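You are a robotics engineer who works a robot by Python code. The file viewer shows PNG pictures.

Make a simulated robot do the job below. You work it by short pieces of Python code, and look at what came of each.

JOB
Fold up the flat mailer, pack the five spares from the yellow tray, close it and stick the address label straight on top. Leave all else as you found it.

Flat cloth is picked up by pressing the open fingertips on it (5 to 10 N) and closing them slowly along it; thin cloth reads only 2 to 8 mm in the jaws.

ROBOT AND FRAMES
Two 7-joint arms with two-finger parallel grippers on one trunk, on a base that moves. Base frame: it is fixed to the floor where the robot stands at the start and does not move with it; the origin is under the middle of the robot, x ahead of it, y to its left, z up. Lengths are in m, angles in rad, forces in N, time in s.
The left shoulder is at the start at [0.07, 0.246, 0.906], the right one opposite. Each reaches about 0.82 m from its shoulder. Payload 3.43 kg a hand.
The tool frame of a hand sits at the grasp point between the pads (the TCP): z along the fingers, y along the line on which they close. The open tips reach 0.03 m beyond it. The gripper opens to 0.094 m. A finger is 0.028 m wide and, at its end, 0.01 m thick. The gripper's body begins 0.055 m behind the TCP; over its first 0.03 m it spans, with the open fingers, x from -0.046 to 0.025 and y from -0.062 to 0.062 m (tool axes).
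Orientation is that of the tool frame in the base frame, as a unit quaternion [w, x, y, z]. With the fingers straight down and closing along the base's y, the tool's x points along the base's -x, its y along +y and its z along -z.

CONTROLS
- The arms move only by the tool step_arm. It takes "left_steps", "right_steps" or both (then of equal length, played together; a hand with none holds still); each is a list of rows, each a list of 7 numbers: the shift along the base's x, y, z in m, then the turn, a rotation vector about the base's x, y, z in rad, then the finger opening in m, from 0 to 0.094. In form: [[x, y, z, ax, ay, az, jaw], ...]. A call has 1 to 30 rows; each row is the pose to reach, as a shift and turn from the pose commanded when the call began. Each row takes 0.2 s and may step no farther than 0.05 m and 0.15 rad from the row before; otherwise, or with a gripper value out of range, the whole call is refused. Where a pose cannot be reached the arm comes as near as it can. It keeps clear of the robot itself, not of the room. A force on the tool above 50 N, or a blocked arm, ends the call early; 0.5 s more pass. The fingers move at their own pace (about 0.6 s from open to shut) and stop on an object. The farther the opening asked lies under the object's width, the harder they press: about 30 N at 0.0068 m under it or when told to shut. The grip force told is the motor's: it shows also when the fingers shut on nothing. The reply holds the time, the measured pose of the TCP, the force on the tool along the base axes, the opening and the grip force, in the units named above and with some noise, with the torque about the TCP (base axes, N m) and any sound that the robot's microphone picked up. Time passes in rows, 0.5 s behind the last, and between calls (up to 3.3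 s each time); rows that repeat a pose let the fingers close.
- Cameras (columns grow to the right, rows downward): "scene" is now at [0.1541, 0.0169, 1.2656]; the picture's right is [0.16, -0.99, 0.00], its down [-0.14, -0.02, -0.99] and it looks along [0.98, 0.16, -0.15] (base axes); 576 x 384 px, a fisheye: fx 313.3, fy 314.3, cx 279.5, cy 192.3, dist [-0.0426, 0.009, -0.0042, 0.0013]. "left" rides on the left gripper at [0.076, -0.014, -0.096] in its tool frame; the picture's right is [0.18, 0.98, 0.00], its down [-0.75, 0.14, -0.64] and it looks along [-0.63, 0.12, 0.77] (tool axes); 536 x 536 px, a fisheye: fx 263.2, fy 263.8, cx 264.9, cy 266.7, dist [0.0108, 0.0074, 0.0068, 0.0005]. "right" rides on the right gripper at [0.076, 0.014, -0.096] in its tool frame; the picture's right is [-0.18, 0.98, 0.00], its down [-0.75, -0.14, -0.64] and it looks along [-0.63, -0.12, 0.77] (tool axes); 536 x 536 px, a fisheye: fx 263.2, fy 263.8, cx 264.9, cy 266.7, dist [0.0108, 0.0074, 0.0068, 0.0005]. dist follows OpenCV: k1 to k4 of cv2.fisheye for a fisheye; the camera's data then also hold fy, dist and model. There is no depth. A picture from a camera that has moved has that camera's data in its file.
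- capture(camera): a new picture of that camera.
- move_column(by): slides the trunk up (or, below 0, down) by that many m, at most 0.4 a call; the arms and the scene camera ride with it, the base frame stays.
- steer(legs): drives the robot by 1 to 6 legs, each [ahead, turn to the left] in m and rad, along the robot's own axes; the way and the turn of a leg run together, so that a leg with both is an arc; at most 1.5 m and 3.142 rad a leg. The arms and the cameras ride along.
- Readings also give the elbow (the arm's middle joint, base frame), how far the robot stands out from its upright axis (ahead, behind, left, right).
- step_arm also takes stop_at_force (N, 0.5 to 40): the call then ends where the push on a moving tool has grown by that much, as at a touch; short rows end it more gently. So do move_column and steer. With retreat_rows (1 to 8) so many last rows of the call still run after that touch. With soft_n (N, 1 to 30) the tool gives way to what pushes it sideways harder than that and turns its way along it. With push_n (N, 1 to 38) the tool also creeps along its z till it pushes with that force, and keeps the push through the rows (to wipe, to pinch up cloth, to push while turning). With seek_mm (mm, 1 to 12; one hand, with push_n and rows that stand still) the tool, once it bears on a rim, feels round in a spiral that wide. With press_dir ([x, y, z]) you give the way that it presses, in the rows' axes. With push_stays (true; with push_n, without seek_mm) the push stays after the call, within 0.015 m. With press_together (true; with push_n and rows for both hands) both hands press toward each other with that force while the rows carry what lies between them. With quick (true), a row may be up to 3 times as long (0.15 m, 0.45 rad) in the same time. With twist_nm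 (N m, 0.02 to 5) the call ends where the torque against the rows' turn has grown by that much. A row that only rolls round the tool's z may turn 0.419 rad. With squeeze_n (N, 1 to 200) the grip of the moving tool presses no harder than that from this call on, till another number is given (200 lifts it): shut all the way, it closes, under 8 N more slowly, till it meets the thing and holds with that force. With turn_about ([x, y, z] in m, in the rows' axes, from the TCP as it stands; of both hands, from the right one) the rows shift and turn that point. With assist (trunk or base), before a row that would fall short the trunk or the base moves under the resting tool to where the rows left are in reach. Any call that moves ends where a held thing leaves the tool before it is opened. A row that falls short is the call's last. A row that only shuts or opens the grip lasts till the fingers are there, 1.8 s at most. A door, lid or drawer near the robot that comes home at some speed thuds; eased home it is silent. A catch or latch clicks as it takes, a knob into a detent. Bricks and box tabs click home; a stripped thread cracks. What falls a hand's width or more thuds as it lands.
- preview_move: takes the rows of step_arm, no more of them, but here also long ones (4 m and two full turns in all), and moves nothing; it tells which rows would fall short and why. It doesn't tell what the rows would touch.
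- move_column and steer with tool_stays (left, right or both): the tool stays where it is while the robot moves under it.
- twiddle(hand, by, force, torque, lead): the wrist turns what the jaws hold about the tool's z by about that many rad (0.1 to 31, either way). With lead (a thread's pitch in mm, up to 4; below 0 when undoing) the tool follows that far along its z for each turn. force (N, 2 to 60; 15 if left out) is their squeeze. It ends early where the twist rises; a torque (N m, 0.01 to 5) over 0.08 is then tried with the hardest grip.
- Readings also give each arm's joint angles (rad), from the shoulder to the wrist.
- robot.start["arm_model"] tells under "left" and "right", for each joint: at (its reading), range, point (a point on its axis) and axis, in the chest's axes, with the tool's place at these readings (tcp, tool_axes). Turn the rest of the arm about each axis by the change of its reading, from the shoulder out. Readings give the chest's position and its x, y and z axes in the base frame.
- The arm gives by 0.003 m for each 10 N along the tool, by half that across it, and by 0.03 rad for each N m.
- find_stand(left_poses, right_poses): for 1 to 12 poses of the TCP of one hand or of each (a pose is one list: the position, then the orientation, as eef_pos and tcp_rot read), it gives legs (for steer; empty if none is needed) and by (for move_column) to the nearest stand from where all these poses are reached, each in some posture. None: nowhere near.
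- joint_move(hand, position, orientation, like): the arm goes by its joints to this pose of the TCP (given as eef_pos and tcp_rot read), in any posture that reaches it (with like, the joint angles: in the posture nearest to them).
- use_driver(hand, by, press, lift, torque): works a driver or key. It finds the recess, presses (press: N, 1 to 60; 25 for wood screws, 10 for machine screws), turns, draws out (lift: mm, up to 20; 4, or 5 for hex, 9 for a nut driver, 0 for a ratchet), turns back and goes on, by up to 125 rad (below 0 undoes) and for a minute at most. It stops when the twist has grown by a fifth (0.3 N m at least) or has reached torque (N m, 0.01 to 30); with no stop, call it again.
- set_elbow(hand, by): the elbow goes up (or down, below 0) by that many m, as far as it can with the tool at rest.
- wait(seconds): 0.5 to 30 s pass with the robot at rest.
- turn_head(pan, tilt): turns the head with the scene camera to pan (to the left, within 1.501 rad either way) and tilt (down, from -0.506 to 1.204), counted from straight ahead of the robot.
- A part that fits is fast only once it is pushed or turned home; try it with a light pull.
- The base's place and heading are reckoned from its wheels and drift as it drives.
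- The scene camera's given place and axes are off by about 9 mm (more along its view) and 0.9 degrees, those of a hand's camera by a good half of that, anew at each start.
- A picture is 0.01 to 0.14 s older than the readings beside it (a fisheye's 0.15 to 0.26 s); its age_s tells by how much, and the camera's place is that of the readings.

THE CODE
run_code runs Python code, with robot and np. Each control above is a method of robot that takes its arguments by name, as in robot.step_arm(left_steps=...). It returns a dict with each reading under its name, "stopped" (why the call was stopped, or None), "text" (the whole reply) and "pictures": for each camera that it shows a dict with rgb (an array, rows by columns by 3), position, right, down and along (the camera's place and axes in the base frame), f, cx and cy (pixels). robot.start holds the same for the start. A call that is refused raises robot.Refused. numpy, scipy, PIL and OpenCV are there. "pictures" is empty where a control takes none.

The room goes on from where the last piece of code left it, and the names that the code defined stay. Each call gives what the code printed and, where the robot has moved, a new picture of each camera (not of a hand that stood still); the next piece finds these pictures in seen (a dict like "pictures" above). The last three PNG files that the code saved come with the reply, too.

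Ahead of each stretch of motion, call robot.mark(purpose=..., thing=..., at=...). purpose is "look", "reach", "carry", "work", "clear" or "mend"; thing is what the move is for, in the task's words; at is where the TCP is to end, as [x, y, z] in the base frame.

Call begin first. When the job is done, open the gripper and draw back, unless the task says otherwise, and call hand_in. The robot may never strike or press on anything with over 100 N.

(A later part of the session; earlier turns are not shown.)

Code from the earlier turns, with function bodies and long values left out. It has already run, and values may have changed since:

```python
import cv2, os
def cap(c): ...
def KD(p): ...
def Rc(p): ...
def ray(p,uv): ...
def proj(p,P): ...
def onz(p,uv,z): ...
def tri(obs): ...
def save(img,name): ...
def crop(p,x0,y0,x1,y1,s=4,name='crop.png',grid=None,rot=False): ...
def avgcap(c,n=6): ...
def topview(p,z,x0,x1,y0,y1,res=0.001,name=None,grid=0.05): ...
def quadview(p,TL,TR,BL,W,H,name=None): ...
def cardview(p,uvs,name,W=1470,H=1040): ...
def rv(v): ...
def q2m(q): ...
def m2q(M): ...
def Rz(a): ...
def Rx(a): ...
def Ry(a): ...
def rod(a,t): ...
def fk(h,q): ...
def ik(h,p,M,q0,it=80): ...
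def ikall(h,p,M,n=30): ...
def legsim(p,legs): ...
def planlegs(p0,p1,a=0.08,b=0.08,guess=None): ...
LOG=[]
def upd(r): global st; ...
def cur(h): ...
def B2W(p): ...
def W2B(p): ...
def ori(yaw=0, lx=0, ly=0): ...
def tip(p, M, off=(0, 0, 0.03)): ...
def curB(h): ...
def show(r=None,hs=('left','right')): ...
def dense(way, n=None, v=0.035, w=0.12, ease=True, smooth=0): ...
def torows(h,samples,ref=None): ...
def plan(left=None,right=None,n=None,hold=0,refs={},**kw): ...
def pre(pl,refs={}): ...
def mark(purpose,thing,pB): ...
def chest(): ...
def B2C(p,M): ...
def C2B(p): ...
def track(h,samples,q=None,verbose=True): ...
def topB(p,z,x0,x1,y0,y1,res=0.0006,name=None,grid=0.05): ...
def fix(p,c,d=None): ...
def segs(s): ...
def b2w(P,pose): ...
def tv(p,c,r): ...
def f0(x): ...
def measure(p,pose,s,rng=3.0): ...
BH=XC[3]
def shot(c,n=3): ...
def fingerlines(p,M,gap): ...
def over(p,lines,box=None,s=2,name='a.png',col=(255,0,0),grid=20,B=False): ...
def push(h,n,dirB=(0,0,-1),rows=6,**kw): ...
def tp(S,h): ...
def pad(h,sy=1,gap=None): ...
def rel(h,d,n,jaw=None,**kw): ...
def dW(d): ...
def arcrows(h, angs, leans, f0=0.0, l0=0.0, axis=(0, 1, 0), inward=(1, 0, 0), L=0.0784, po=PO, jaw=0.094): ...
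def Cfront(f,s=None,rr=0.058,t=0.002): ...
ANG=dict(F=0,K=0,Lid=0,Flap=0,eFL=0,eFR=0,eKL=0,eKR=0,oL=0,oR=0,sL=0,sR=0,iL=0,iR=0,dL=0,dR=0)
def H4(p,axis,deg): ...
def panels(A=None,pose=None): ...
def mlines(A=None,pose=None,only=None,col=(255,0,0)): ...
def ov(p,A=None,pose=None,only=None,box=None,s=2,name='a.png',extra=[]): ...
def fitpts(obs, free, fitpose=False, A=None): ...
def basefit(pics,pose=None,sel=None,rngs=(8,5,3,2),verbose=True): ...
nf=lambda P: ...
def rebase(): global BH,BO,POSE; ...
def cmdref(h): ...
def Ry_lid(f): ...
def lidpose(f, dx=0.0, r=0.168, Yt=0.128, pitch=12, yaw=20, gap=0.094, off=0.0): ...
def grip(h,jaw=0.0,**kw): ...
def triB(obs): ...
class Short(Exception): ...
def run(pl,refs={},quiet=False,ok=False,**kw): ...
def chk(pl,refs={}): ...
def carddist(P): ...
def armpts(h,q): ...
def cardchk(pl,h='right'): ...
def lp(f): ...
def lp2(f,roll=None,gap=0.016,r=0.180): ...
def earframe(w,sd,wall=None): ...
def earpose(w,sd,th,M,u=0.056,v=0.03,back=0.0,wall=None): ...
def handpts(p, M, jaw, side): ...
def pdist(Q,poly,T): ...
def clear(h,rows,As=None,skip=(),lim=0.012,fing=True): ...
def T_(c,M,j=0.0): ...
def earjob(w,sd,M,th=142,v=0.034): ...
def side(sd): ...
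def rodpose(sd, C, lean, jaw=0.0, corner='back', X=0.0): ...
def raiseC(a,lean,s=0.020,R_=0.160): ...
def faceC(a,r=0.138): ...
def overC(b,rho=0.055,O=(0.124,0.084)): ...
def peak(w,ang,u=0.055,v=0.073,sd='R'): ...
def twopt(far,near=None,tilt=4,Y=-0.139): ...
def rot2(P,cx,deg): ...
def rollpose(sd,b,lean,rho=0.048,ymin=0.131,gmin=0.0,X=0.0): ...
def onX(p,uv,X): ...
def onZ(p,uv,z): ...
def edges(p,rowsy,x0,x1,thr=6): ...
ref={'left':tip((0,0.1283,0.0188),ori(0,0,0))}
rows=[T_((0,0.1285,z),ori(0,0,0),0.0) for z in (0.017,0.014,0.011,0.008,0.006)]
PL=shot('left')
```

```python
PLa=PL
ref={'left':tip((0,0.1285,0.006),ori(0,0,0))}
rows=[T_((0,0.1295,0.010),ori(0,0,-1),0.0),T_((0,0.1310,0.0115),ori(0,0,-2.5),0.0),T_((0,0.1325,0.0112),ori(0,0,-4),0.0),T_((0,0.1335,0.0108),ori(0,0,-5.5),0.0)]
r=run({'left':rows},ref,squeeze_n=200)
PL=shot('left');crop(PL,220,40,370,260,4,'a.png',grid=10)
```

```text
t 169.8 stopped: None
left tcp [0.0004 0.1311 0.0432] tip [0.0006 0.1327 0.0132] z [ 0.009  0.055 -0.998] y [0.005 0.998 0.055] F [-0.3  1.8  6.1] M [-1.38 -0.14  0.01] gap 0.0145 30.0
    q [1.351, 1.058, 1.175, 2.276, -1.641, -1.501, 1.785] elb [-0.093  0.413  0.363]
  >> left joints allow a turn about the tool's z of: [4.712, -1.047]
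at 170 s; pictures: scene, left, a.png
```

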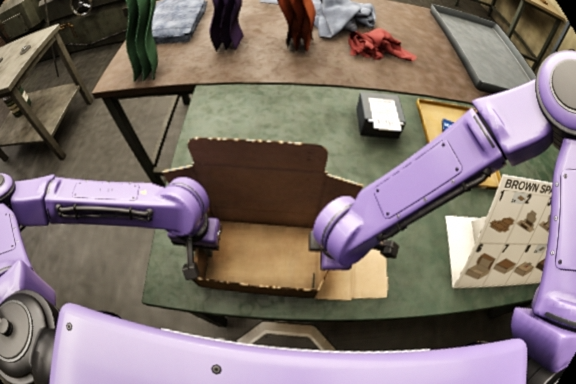

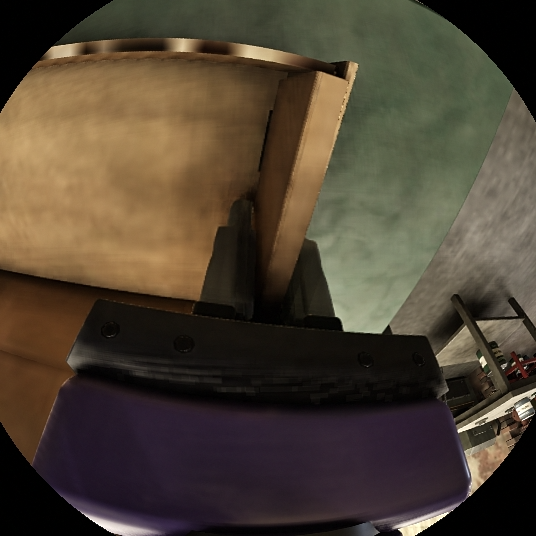

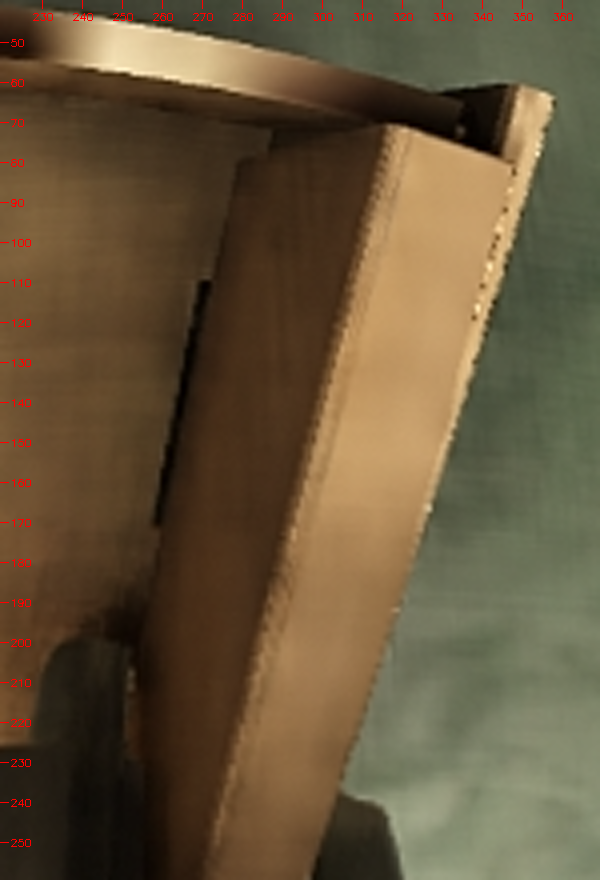

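```python
print(r['text']); print(r.keys())
for x in LOG:
    if any(k in x['text'].lower() for k in ('click','sound','heard','thud')): print(x['clock'],[l for l in x['text'].split('\n') if any(k in l.lower() for k in ('click','sound','heard','thud'))])
crop(PL,245,95,295,185,10,'a.png',grid=10)
for uv,z in [((269.5,110),0.003),((272.5,110),0.003),((257.5,171),0.003),((260,171),0.003),((279,80),0.004)]:
    print(uv,z,onZ(PL,uv,z))
```

```text
clock: 169.8
left_eef_pos: [0.6922, 0.4327, 0.8438]
left_tcp_rot: [0.007, 0.099, 0.995, 0.027]
left_contact_force: [0.0, 1.8, 6.1]
left_moment: [-1.38, 0.13, 0.01]
left_finger_gap: 0.0145
left_gripper_force: 30.0
left_joint angles: [1.351, 1.058, 1.175, 2.276, -1.641, -1.501, 1.785]
left_elbow: [0.6546, 0.7277, 1.1633]
right_eef_pos: [0.6418, 0.1728, 0.8933]
right_tcp_rot: [0.068, -0.645, 0.756, -0.09]
right_contact_force: [0.2, -0.5, 14.2]
right_still pressing with: 14
right_moment: [-0.09, -0.28, 0.01]
right_finger_gap: 0.0213
right_gripper_force: 1.5
right_joint angles: [2.1, 0.159, 0.728, 2.276, -1.642, -0.911, 0.73]
right_elbow: [0.5951, -0.0323, 1.3373]
left joints allow a turn about the tool's z of: [4.712, -1.047]
trunk travel left (down, up): [-0.79, 0.05]
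robot x, y, heading: [0.329, 0.3035, -0.213]
stands out: [0.395, 0.272, 0.555, 0.348]
chest position: [0.3267, 0.3047, 1.2113]
chest axes: [[0.9778, -0.2095, 0.0014], [0.2095, 0.9778, -0.0007], [-0.0012, 0.0009, 1.0]]
head pan, tilt: [0.098, 1.049]
dict_keys(['stopped', 'text', 'clock', 'left_eef_pos', 'left_tcp_rot', 'left_contact_force', 'left_moment', 'left_finger_gap', 'left_gripper_force', 'left_joint angles', 'left_elbow', 'right_eef_pos', 'right_tcp_rot', 'right_contact_force', 'right_still pressing with', 'right_moment', 'right_finger_gap', 'right_gripper_force', 'right_joint angles', 'right_elbow', "left joints allow a turn about the tool's z of", 'trunk travel left (down, up)', 'robot x, y, heading', 'stands out', 'chest position', 'chest axes', 'head pan, tilt', 'pictures'])
(269.5, 110) 0.003 [-0.0583  0.1254  0.003 ]
(272.5, 110) 0.003 [-0.0586  0.1268  0.003 ]
(257.5, 171) 0.003 [-0.0256  0.1253  0.003 ]
(260, 171) 0.003 [-0.0258  0.1266  0.003 ]
(279, 80) 0.004 [-0.0737  0.1268  0.004 ]
at 170 s; pictures: a.png
```

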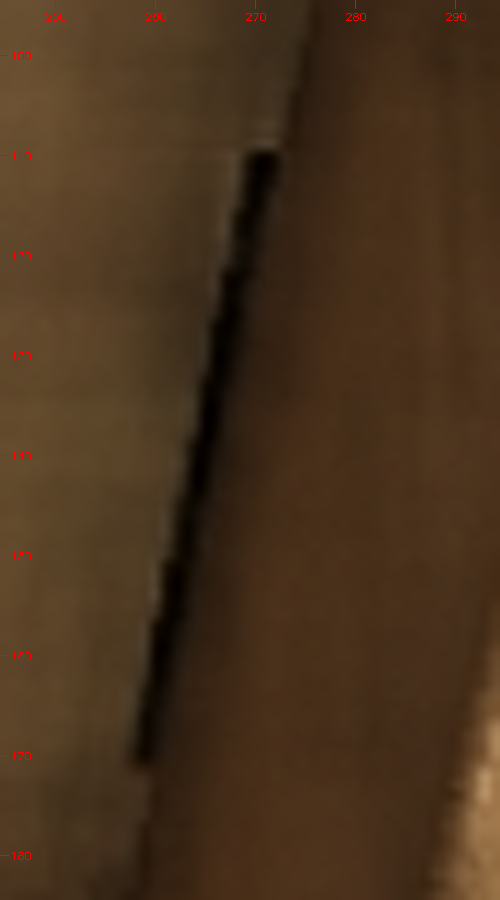

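```python
ref={'left':tip((0,0.1335,0.0108),ori(0,0,-5.5))}
rows=[T_((0,0.1335,z),ori(0,0,-5.5),0.0) for z in (0.008,0.005,0.002,-0.001)]
r=run({'left':rows},ref,squeeze_n=20)
PL=shot('left');crop(PL,220,40,370,260,4,'a.png',grid=10)
```

```text
t 171.3 stopped: None
left tcp [0.0007 0.1322 0.0359] tip [0.0008 0.1343 0.006 ] z [ 0.003  0.073 -0.997] y [0.004 0.997 0.073] F [-1.   6.5 22.8] M [-0.99 -0.03  0.01] gap 0.0161 18.6
    q [1.347, 1.035, 1.162, 2.257, -1.646, -1.508, 1.799] elb [-0.086  0.408  0.36 ]
  >> left joints allow a turn about the tool's z of: [4.712, -1.047]
at 171 s; pictures: scene, left, a.png
```

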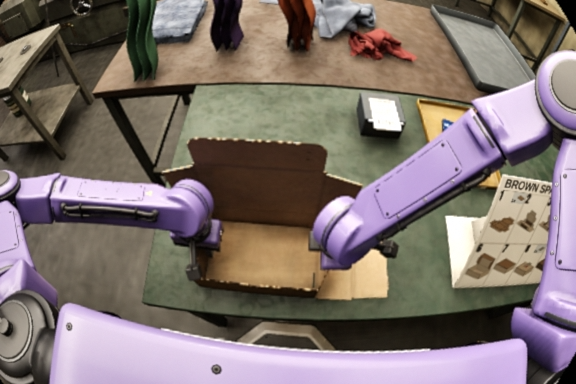

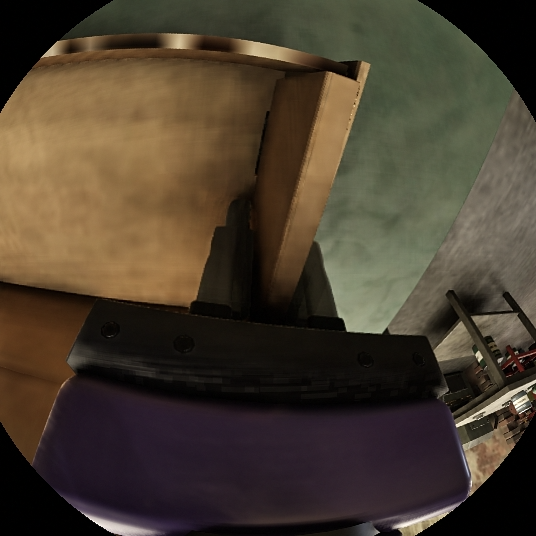

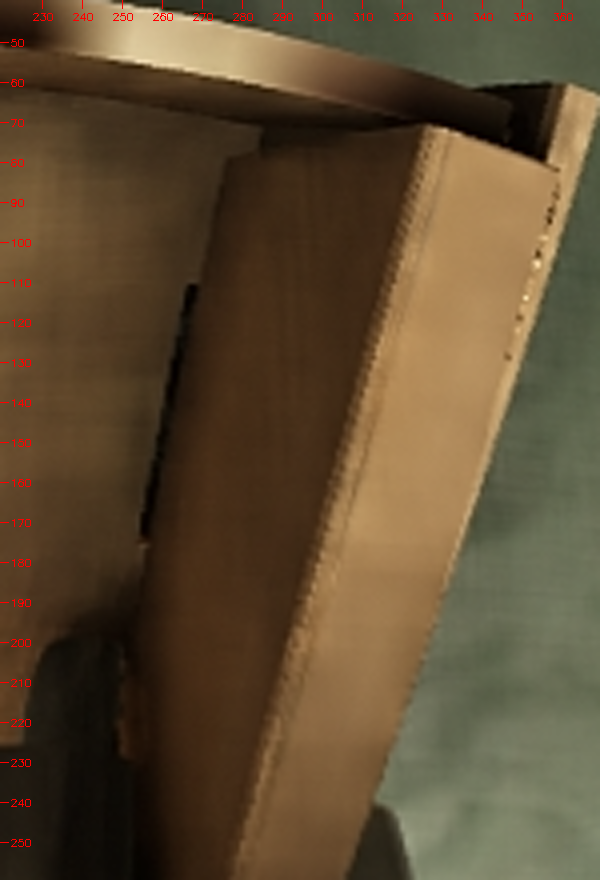

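```python
PLb=PL
ref={'left':tip((0,0.1335,-0.001),ori(0,0,-5.5))}
rows=[T_((0,0.1325,0.002),ori(0,0,-4),0.012),T_((0,0.1305,0.005),ori(0,0,-2.5),0.0155),T_((0,0.1280,0.008),ori(0,0,-1),0.019),T_((0,0.1260,0.011),ori(0,0,0),0.023)]
r=run({'left':rows},ref)
PL=shot('left');crop(PL,220,40,370,260,4,'a.png',grid=10)
```

```text
t 173.4 stopped: None
left tcp [0.0001 0.1262 0.0412] tip [0.     0.1263 0.0112] z [-0.003  0.006 -1.   ] y [0.005 1.    0.006] F [-0.1 -0.3 -0.4] M [ 0.   -0.02  0.03] gap 0.0234 0.1
    q [1.349, 1.075, 1.171, 2.274, -1.646, -1.435, 1.737] elb [-0.095  0.418  0.362]
  >> left joints allow a turn about the tool's z of: [4.712, -1.222]
at 173 s; pictures: scene, left, a.png
```

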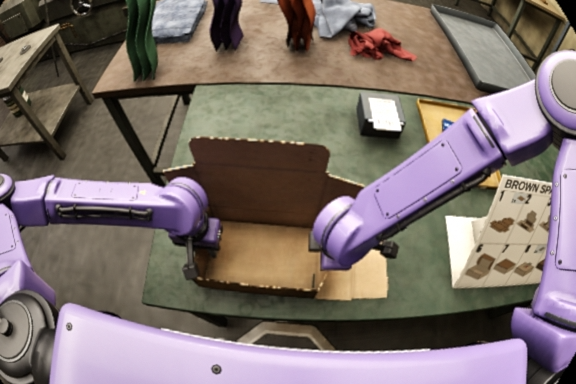

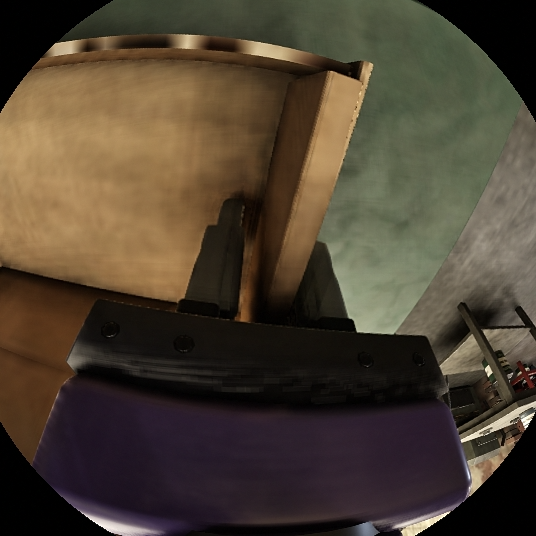

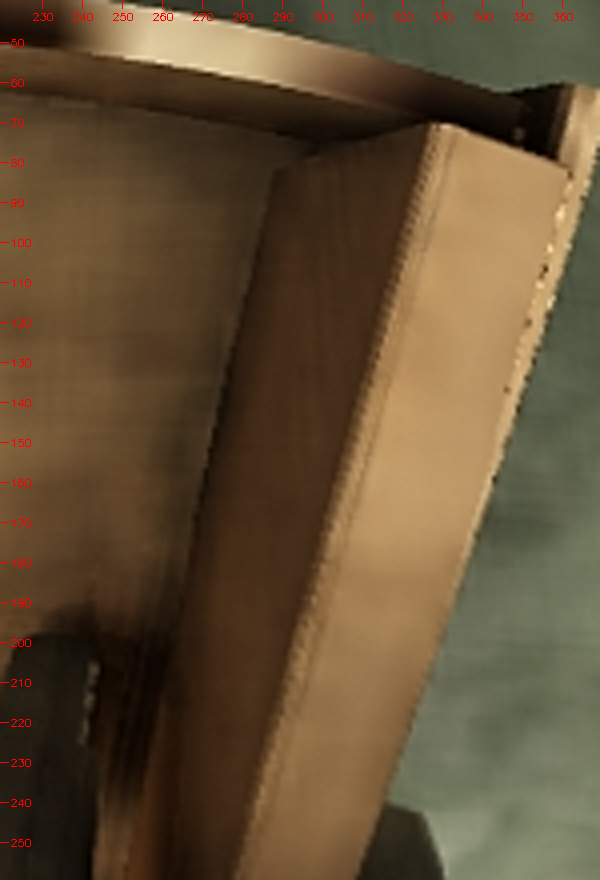

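```python
for uv,z in [((288,83),0.004),((266,180),0.004),((327,70),0.083),((277,250),0.083),((363,61),0.081),((373,64),0.081)]:
    print(uv,z,onZ(PL,uv,z))
M0=ori(0,0,0)
rows=[T_((0,0.1275,0.020),M0,0.024),T_((0,0.129,0.050),M0,0.024),T_((0,0.129,0.080),M0,0.024),T_((0,0.127,0.096),M0,0.020),T_((0,0.124,0.097),M0,0.006),T_((0,0.123,0.092),M0,0.0),T_((0,0.123,0.088),M0,0.0)]
chk({'left':rows})
mark('work','top of the left inner wall',tip((0,0.123,0.08),M0)[0])
r=run({'left':rows},squeeze_n=200)
PL=shot('left');crop(PL,200,40,370,300,4,'a.png',grid=10)
```

```text
(288, 83) 0.004 [-0.0754  0.1252  0.004 ]
(266, 180) 0.004 [-0.025   0.1245  0.004 ]
(327, 70) 0.083 [-0.0783  0.1244  0.083 ]
(277, 250) 0.083 [-0.0377  0.1238  0.083 ]
(363, 61) 0.081 [-0.0824  0.1311  0.081 ]
(373, 64) 0.081 [-0.0825  0.1332  0.081 ]
t 175.2 stopped: None
left tcp [-0.0017  0.122   0.1188] tip [-0.0015  0.1219  0.0888] z [ 0.006 -0.003 -1.   ] y [-0.003  1.    -0.003] F [-0.1  0.4  0. ] M [-0.01 -0.01  0.01] gap 0.0 20.7
    q [1.525, 1.15, 1.236, 2.416, -1.401, -1.595, 1.799] elb [-0.11   0.427  0.392]
  >> left joints allow a turn about the tool's z of: [4.712, -1.222]
at 175 s; pictures: scene, left, a.png
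```

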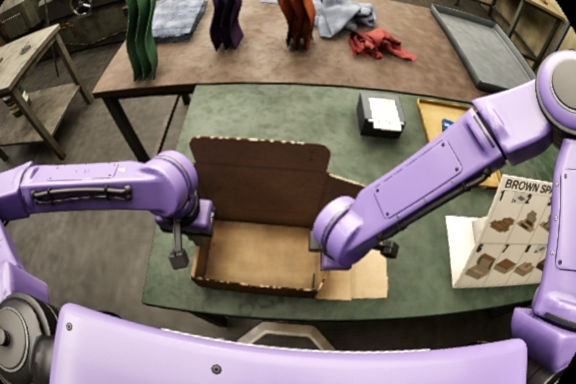

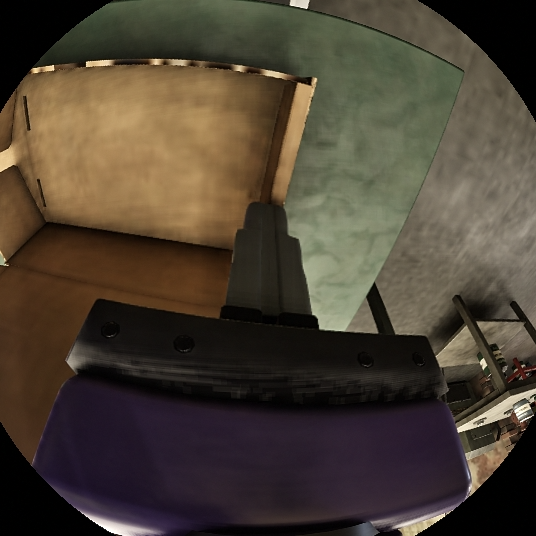

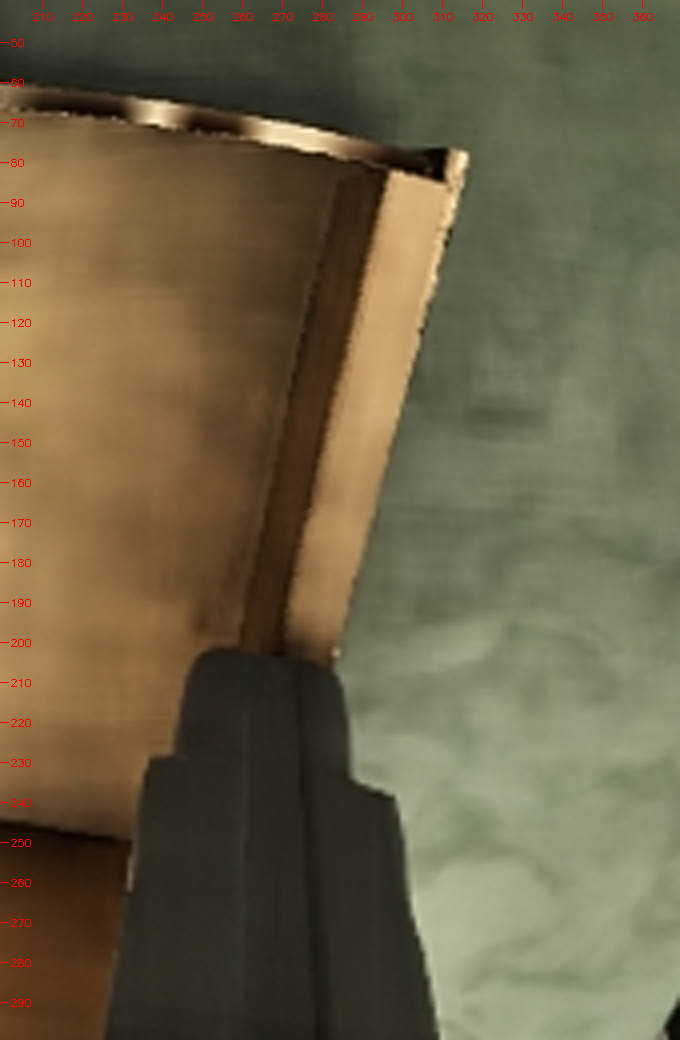

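```python
ref={'left':tip((0,0.123,0.088),M0)}
rows=[T_((0,0.1255,z),M0,0.0) for z in (0.084,0.080,0.076,0.072,0.069,0.067)]
r=run({'left':rows},ref,stop_at_force=26)
PL=shot('left');crop(PL,200,40,370,300,4,'a.png',grid=10)
```

```text
t 177.0 stopped: stopped in row 6 (left hand): the force on the tool changed by as much as was asked; the commanded pose now lies on the row's line, as far along as the tool got
left tcp [-0.0017  0.1241  0.1096] tip [-0.0016  0.124   0.0796] z [ 0.004 -0.002 -1.   ] y [-0.003  1.    -0.002] F [-1.3 -0.5  1.9] M [-0.02  0.07  0.01] gap 0.0 20.3
    q [1.52, 1.15, 1.215, 2.402, -1.429, -1.571, 1.78] elb [-0.108  0.429  0.394]
  >> left joints allow a turn about the tool's z of: [4.712, -1.222] | heard: click, click | stopped in row 6 (left hand): the force on the tool changed by as much as was asked; the commanded pose now lies on the row's line, as far along as the tool got
at 177 s; pictures: scene, left, a.png
```

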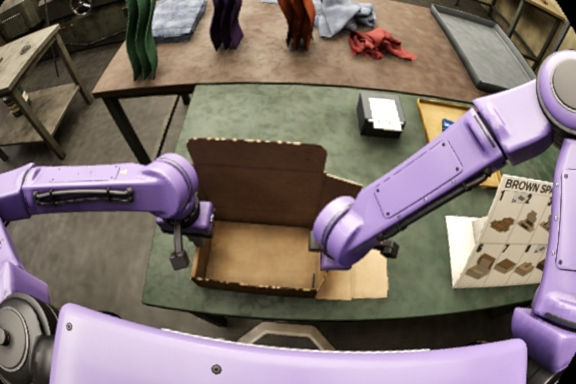

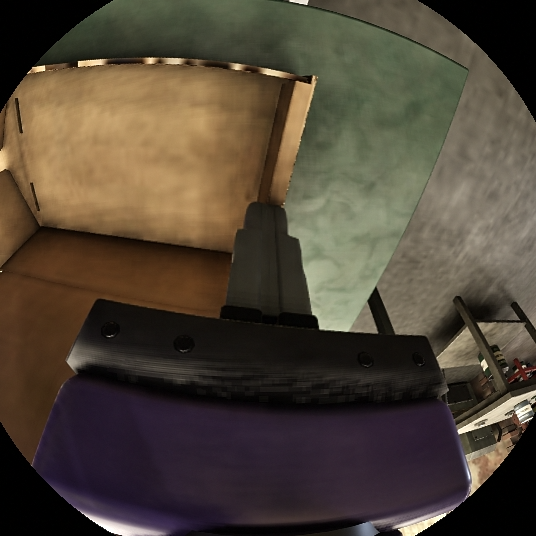

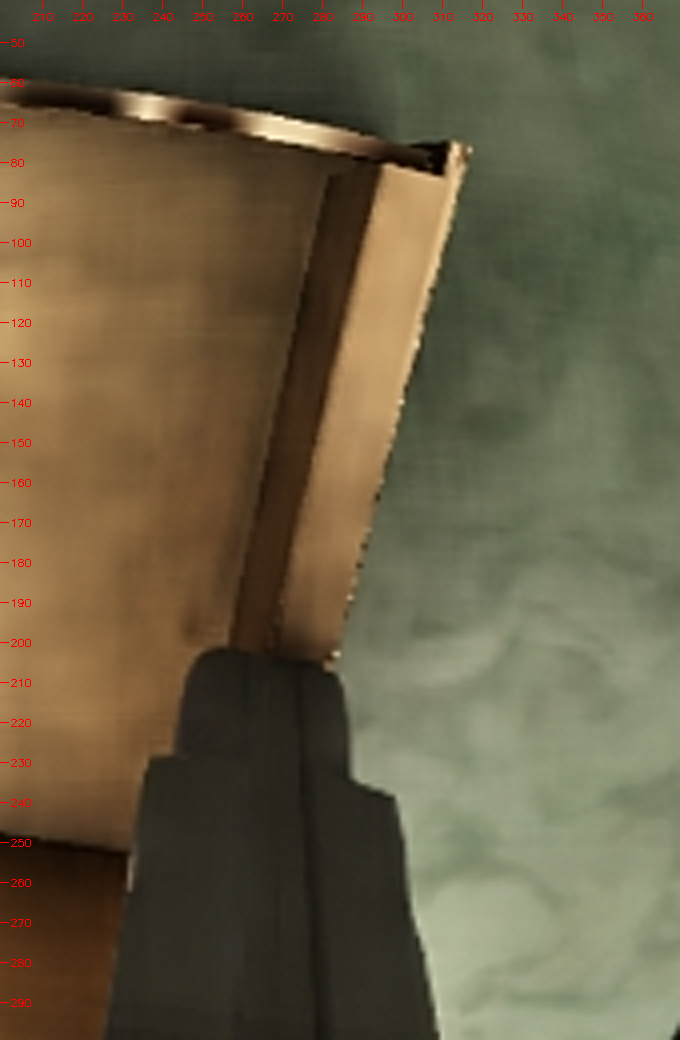

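```python
for x in LOG:
    if 112<x['clock']<162 and 'left_eef_pos' in x:
        p=W2B(x['left_eef_pos']);M=Rz(-BH)@q2m(x['left_tcp_rot']);p2=W2B(x['right_eef_pos']);M2=Rz(-BH)@q2m(x['right_tcp_rot'])
        print(x['clock'],'L',(p+M[:,2]*.03).round(4),'z',M[:,2].round(2),'y',M[:,1].round(2),x['left_finger_gap'],(Rz(-BH)@x['left_contact_force']).round(1),'| R',(p2+M2[:,2]*.03).round(3),(Rz(-BH)@x['right_contact_force']).round(1))
```

```text
114.0 L [-0.134   0.1829  0.0256] z [ 0.02 -0.61 -0.79] y [ 1.    0.03 -0.  ] 0.0001 [ 0.5 -0.7  0.1] | R [ 0.004 -0.185  0.009] [ 0.2 -2.8 34.1]
116.9 L [-0.0514  0.0949  0.0496] z [ 0.02 -0.62 -0.78] y [ 1.    0.03 -0.  ] 0.0001 [-1.   1.2  0.4] | R [ 0.004 -0.185  0.009] [-0.3 -2.9 36.2]
118.6 L [-0.0039  0.2141  0.0164] z [ 0.02 -0.61 -0.79] y [1.   0.03 0.  ] 0.0399 [ 0.2  0.1 -0.1] | R [ 0.004 -0.185  0.009] [ 0.7 -1.9 34.8]
119.6 L [-0.0045  0.2142  0.0094] z [ 0.02 -0.61 -0.79] y [1.   0.03 0.  ] 0.0399 [-1.4  3.2 28.6] | R [ 0.004 -0.185  0.009] [ 3.7  0.2 34.5]
121.0 L [-0.0045  0.2142  0.0094] z [ 0.02 -0.62 -0.79] y [1.   0.03 0.  ] 0.0399 [-1.3  2.2 28.3] | R [ 0.004 -0.185  0.009] [ 3.9 -1.3 38.2]
123.2 L [-0.0044  0.214   0.0094] z [ 0.02 -0.61 -0.79] y [ 1.    0.03 -0.  ] 0.0399 [-4.9  4.4 31.3] | R [ 0.139 -0.17   0.016] [-0.7 -0.6 -0.7]
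126.9 L [-0.0044  0.2139  0.0094] z [ 0.02 -0.61 -0.79] y [ 1.    0.03 -0.  ] 0.0399 [-4.7  4.5 31.9] | R [ 0.067 -0.076  0.051] [-0.2 -0.5  0.6]
129.9 L [-0.0032  0.2145  0.0098] z [ 0.02 -0.61 -0.79] y [1.   0.03 0.  ] 0.0399 [-4.3  5.7 29.9] | R [-0.122 -0.171  0.025] [0.8 0.3 0.1]
132.7 L [-0.0031  0.2142  0.0099] z [ 0.02 -0.61 -0.79] y [ 1.    0.03 -0.  ] 0.0399 [-4.1  6.1 29.2] | R [-0.049 -0.079  0.052] [ 0.8 -1.2 -0.4]
134.6 L [-0.0031  0.2141  0.0099] z [ 0.02 -0.61 -0.79] y [ 1.    0.03 -0.  ] 0.0399 [-2.3  5.  29. ] | R [ 0.014 -0.045  0.009] [ 0.3 -0.5  0.1]
135.6 L [-0.0031  0.2141  0.0099] z [ 0.02 -0.61 -0.79] y [ 1.    0.03 -0.  ] 0.0399 [-2.1  4.6 31.2] | R [ 0.014 -0.046  0.004] [ 0.7 -2.5 27.8]
139.9 L [-0.0085  0.2858 -0.0258] z [ 0.02 -0.82 -0.57] y [-0.02  0.57 -0.82] 0.0 [ 0.2 -0.1 -0.5] | R [ 0.014 -0.046  0.004] [-2.9 -6.  28. ]
143.0 L [-0.0021  0.1818  0.1115] z [ 0.02 -0.59 -0.81] y [-0.03  0.81 -0.59] 0.0754 [1.4 1.4 0.1] | R [ 0.014 -0.046  0.004] [-2.7 -6.3 28.5]
145.0 L [-0.0024  0.1356  0.0932] z [ 0.01 -0.51 -0.86] y [-0.02  0.86 -0.51] 0.0854 [0.5 0.5 4.5] | R [ 0.014 -0.046  0.004] [-1.9 -5.7 28.4]
147.5 L [-0.0003  0.137   0.0923] z [ 0.01 -0.51 -0.86] y [-0.02  0.86 -0.51] 0.0854 [-0.1  0.7  3.2] | R [ 0.037 -0.13   0.106] [-0.   0.2 -0.6]
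149.5 L [-0.0004  0.1374  0.0928] z [ 0.01 -0.51 -0.86] y [-0.02  0.86 -0.51] 0.0849 [0.5 1.5 1.5] | R [ 0.041 -0.133  0.092] [ 0.7 -0.8  0.7]
151.9 L [-0.0018  0.1369  0.092 ] z [ 0.01 -0.51 -0.86] y [-0.02  0.86 -0.51] 0.0846 [-0.9  2.6  2.2] | R [ 0.001 -0.133  0.085] [0.8 0.1 5. ]
154.0 L [-0.0021  0.137   0.0921] z [ 0.01 -0.51 -0.86] y [-0.02  0.86 -0.51] 0.0849 [0.2 3.1 1.9] | R [ 0.004 -0.134  0.076] [-1.1 -2.1 11.7]
156.0 L [-0.002   0.1366  0.0921] z [ 0.01 -0.51 -0.86] y [-0.02  0.86 -0.51] 0.0849 [0.1 1.9 0.9] | R [ 0.01  -0.134  0.066] [ 1.1 -2.  10.1]
158.5 L [0.0011 0.1104 0.0392] z [ 0.   -0.21 -0.98] y [-0.    0.98 -0.21] 0.0401 [-0.6 -1.5  2.9] | R [ 0.01  -0.136  0.064] [-0.1 -2.6 13.2]
160.3 L [0.0005 0.1138 0.0353] z [ 0.   -0.04 -1.  ] y [-0.    1.   -0.04] 0.0227 [ 1.6 -9.2 13.4] | R [ 0.008 -0.136  0.065] [ 2.5 -0.9 13.9]
161.6 L [0.0007 0.1187 0.0363] z [-0.   -0.14 -0.99] y [ 0.    0.99 -0.14] 0.0168 [ 1.3 -4.7  2.2] | R [ 0.008 -0.135  0.065] [-0.1 -1.9 14.5]
at 177 s; pictures: none, as the robot has not moved
```

```python
POSE=np.array([0.0,0.0062,0.0]); rebase()
ANG.update(oL=90,sL=90,iL=90,eFL=90,eKL=90,F=90,K=90)
show()
M0=ori(0,0,0); MR=ori(90,-8,0)
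refR=cmdref('right'); print(tip((0,0,0),MR), refR[0]+refR[1][:,2]*.03)
Lrows=[T_((0,0.120,0.086),M0,0.006),T_((0,0.1225,0.091),M0,0.026),T_((0,0.1228,0.085),M0,0.032),T_((0,0.1228,0.062),M0,0.032),T_((0,0.1228,0.042),M0,0.028),T_((0,0.1228,0.036),M0,0.020),T_((0,0.1228,0.036),M0,0.0),T_((0,0.1228,0.036),M0,0.0)]
Rw=[T_((0.004,-0.143,0.088),ori(90,-12,0),0.03),T_((0.002,-0.165,0.092),ori(90,-10,0),0.07),T_((0.003,-0.172,0.075),MR,0.09),T_((0.0035,-0.168,0.040),MR,0.094)]
pl=plan(right=Rw,refs={'right':refR},n=8); pl['left']=Lrows
clear('right',pl['right'],lim=0.01)
cardchk(pl); chk(pl,{'right':refR})
PS=shot('scene');ov(PS,box=(160,120,400,320),s=4)
```

```text
t 177.0 stopped: stopped in row 6 (left hand): the force on the tool changed by as much as was asked; the commanded pose now lies on the row's line, as far along as the tool got
left tcp [-0.0017  0.1179  0.1096] tip [-0.0016  0.1178  0.0796] z [ 0.004 -0.002 -1.   ] y [-0.003  1.    -0.002] F [-1.3 -0.5  1.9] M [-0.02  0.07  0.01] gap 0.0 20.3
    q [1.52, 1.15, 1.215, 2.402, -1.429, -1.571, 1.78] elb [-0.108  0.423  0.394]
right tcp [ 0.0012 -0.1399  0.0928] tip [ 0.008  -0.1399  0.0635] z [ 0.224 -0.003 -0.975] y [-0.974 -0.035 -0.224] F [-0.   1.1 13.8] M [-0.01 -0.25  0.02] gap 0.0216 1.5
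    q [2.103, 0.159, 0.73, 2.278, -1.639, -0.909, 0.728] elb [-0.006 -0.35   0.537]
  >> left joints allow a turn about the tool's z of: [4.712, -1.222] | heard: click, click | stopped in row 6 (left hand): the force on the tool changed by as much as was asked; the commanded pose now lies on the row's line, as far along as the tool got
(array([-0.0042,  0.    ,  0.0297]), array([[-0.    , -0.9903,  0.1392],
       [-1.    ,  0.    ,  0.    ],
       [-0.    , -0.1392, -0.9903]])) [ 0.0084 -0.1401  0.0595]
row 0 ['fing-eFR 0.002', 'fing-eKR 0.005']
card clearance from arm axis 0.246 max ik err 0.0001
at 177 s; pictures: scene, a.png
```

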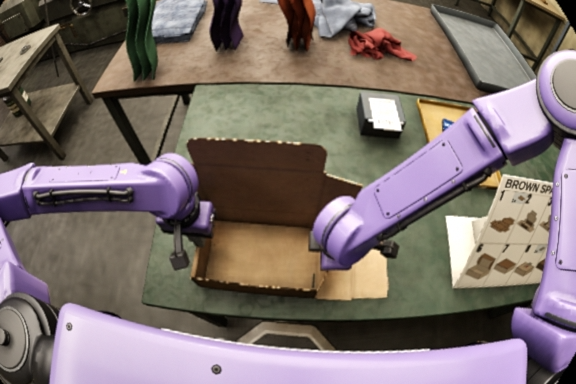

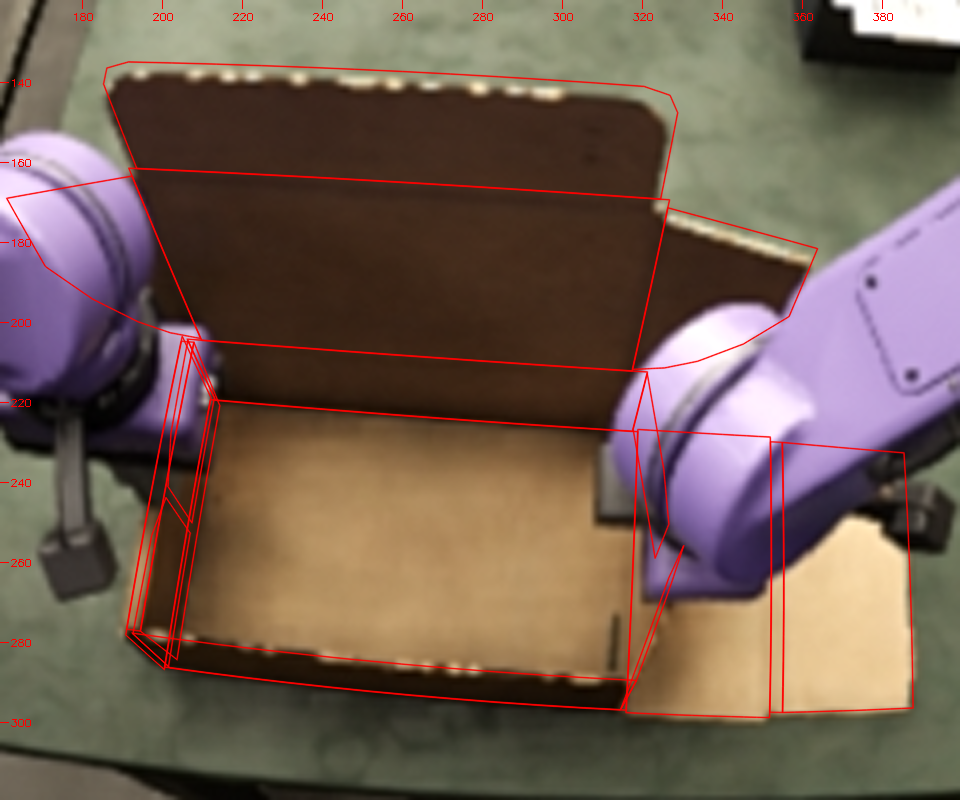

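```python
mark('reach','left wall and right ears of the mailer',pl['right'][-1][0])
r=run(pl,{'right':refR})
```

```text
t 179.6 stopped: None
right tcp [-0.0009 -0.1693  0.069 ] tip [ 0.003  -0.1693  0.0392] z [ 0.132 -0.    -0.991] y [-0.991  0.    -0.132] F [-0.4 -0.2  1.1] M [ 0.02  0.   -0.03] gap 0.0938 0.0
    q [2.044, 0.241, 0.649, 2.248, -1.632, -0.838, 0.599] elb [-0.001 -0.377  0.52 ]
left tcp [0.0011 0.1244 0.0817] tip [0.0011 0.1244 0.0517] z [ 0.002  0.    -1.   ] y [0.011 1.    0.   ] F [-2.5  7.2 47.1] M [ 0.17  0.24 -0.38] gap 0.0104 29.6
    q [1.477, 1.129, 1.166, 2.342, -1.52, -1.494, 1.724] elb [-0.106  0.419  0.385]
  >> left joints allow a turn about the tool's z of: [4.712, -1.222] | right joints allow a turn about the tool's z of: [2.443, -3.665]
at 180 s; pictures: scene, right, left
```

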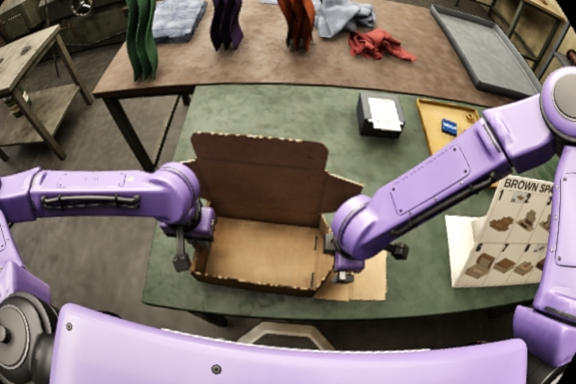

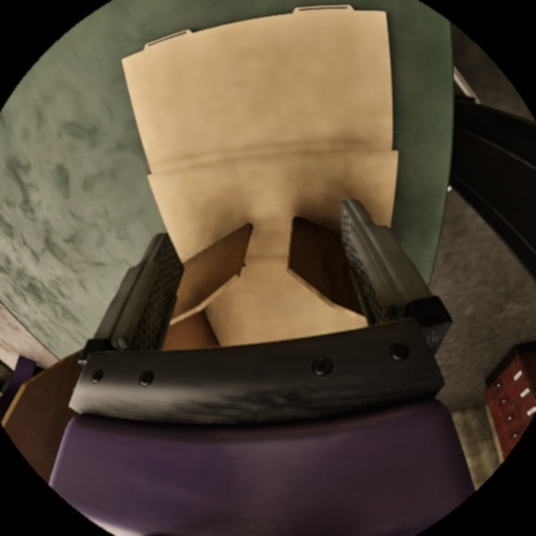

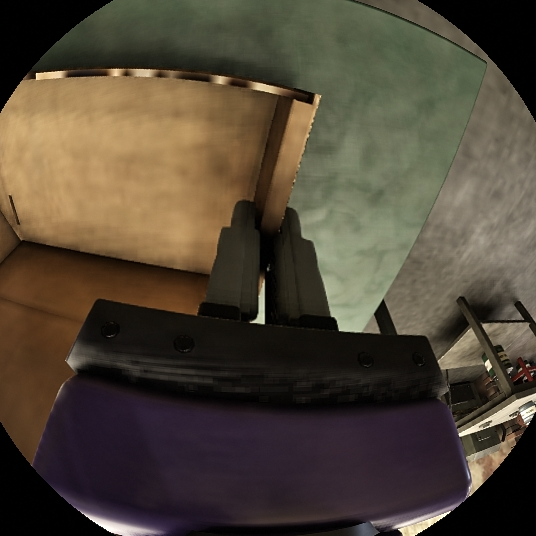

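```python
ref={'left':tip((0,0.1228,0.036),M0)}
rows=[T_((0,0.1236,0.044),M0,0.0),T_((0,0.1242,0.0500),M0,0.0)]
mark('work','left wall of the mailer',rows[-1][0])
r=run({'left':rows},ref)
PS=shot('scene');PL=shot('left');PR=shot('right')
ov(PS,box=(160,120,400,320),s=4);ov(PL,s=2,name='b.png',only=['base','F','K','oL','iL','sL']);ov(PR,s=2,name='c.png',only=['base','oR','iR','sR','eFR','eKR'])
```

```text
t 180.5 stopped: None
left tcp [0.0019 0.1248 0.0824] tip [0.0018 0.1248 0.0524] z [-0.004 -0.    -1.   ] y [ 0.007  1.    -0.   ] F [1.6 0.4 8.1] M [ 0.09  0.08 -0.31] gap 0.0102 29.7
    q [1.466, 1.141, 1.183, 2.354, -1.51, -1.51, 1.728] elb [-0.11   0.419  0.381]
  >> left joints allow a turn about the tool's z of: [4.712, -1.222]
at 181 s; pictures: scene, a.png, b.png, c.png
```

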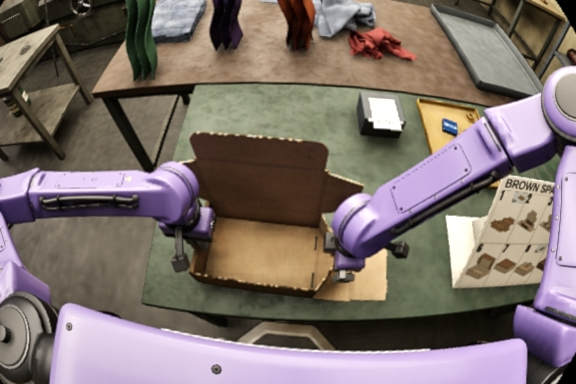

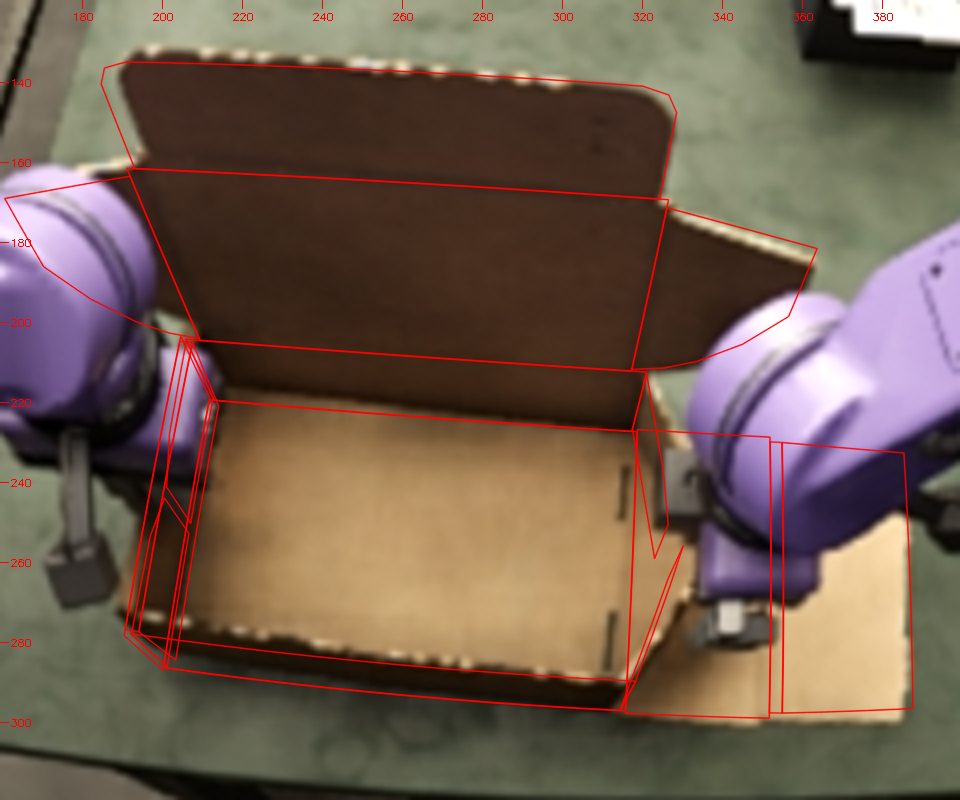

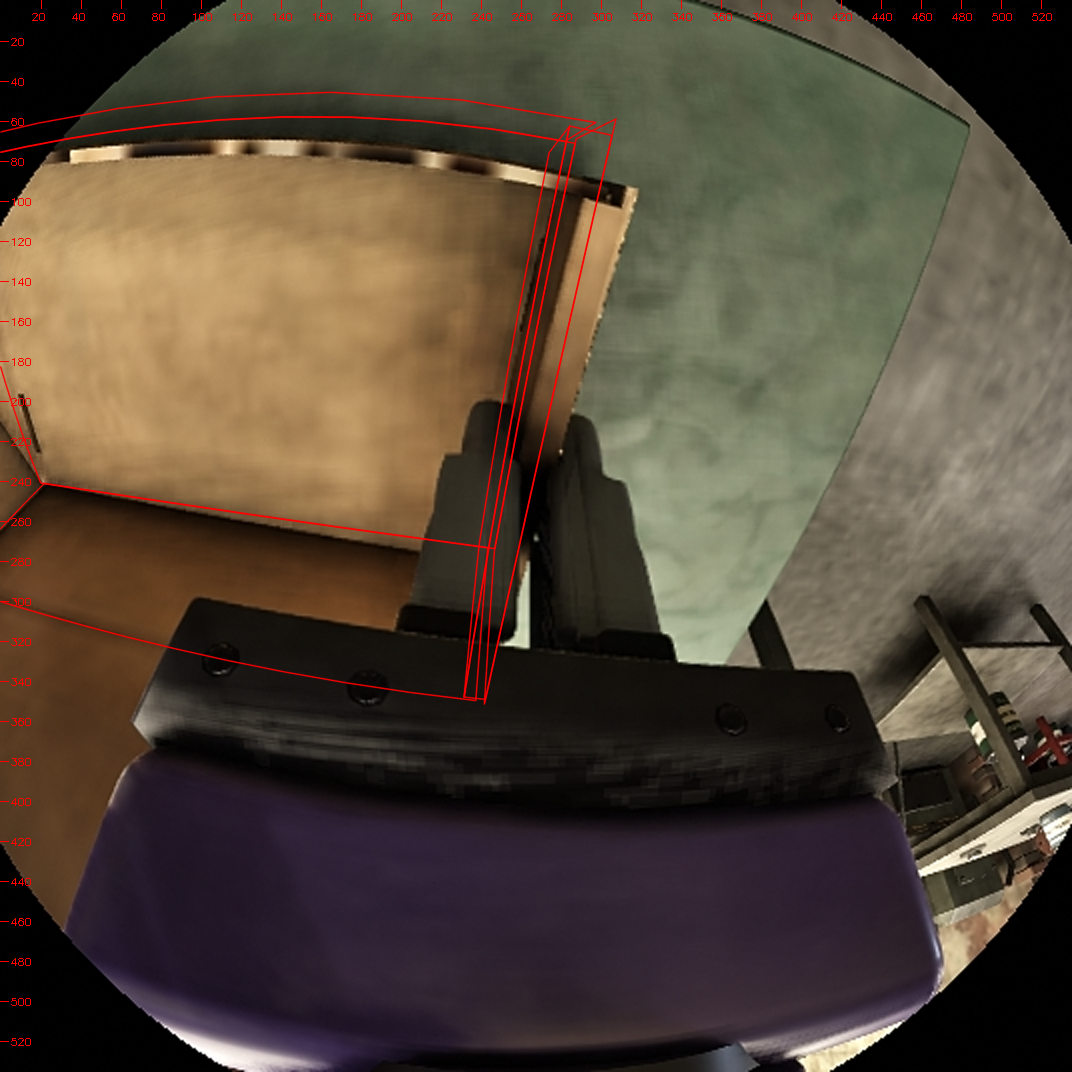

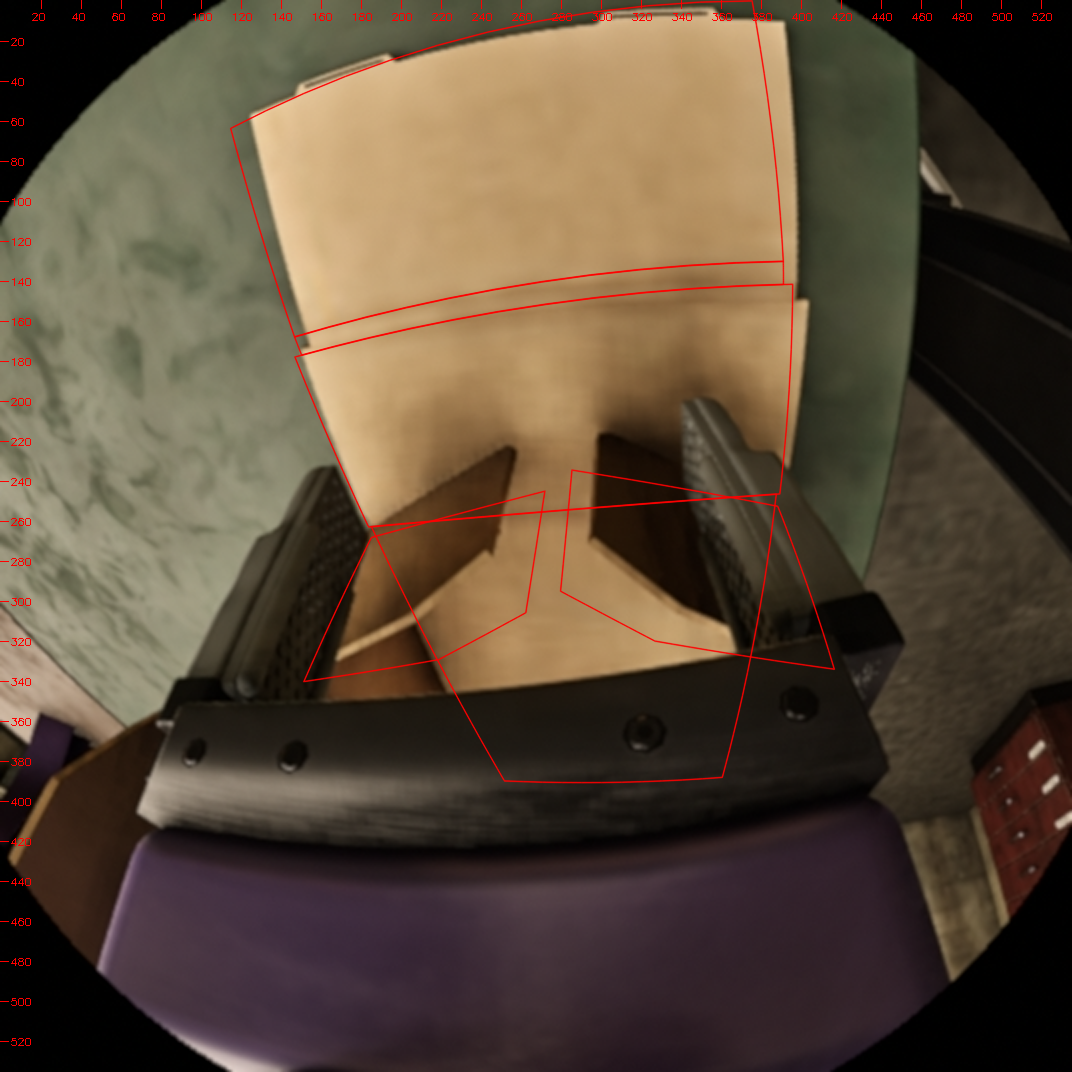

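```python
way=[T_((0.003,-0.12,0.040),MR,0.094),T_((0.004,-0.070,0.040),MR,0.094)]
p1=plan(right=way,v=0.022)['right']
p2=dense([p1[-1],T_((0.003,-0.075,0.075),MR,0.094),T_((0.002,-0.090,0.100),MR,0.094),T_((0.0,-0.12,0.112),MR,0.094)],v=0.025)
pl={'right':p1+p2}
clear('right',pl['right'],skip=('eFR','eKR'),lim=0.01); cardchk(pl); chk(pl)
mark('work','right ears of the mailer',p1[-1][0])
r=run(pl); show(r,('left',))
PS=shot('scene');PR=shot('right')
crop(PS,160,120,400,320,4,'a.png',grid=20);crop(PR,0,0,536,536,2,'b.png',grid=20)
```

```text
card clearance from arm axis 0.252 max ik err 0.0000
t 183.9 stopped: None
right tcp [-0.0064 -0.1204  0.1418] tip [-0.0023 -0.1203  0.1121] z [ 0.139  0.002 -0.99 ] y [-0.99  -0.001 -0.139] F [ 0.  -0.1  0.4] M [0.01 0.02 0.  ] gap 0.0938 0.1
    q [2.178, 0.218, 0.859, 2.274, -1.307, -0.967, 0.553] elb [-0.019 -0.364  0.559]
  >> right joints allow a turn about the tool's z of: [2.967, -3.665]
t 183.9 stopped: None
left tcp [0.0018 0.1251 0.0825] tip [0.0017 0.1251 0.0525] z [-0.002 -0.    -1.   ] y [ 0.005  1.    -0.   ] F [-0.2  1.3 11. ] M [ 0.02 -0.23 -0.23] gap 0.0097 29.8
    q [1.461, 1.141, 1.182, 2.353, -1.52, -1.504, 1.73] elb [-0.109  0.421  0.383]
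  >> right joints allow a turn about the tool's z of: [2.967, -3.665]
at 184 s; pictures: scene, right, a.png, b.png
```

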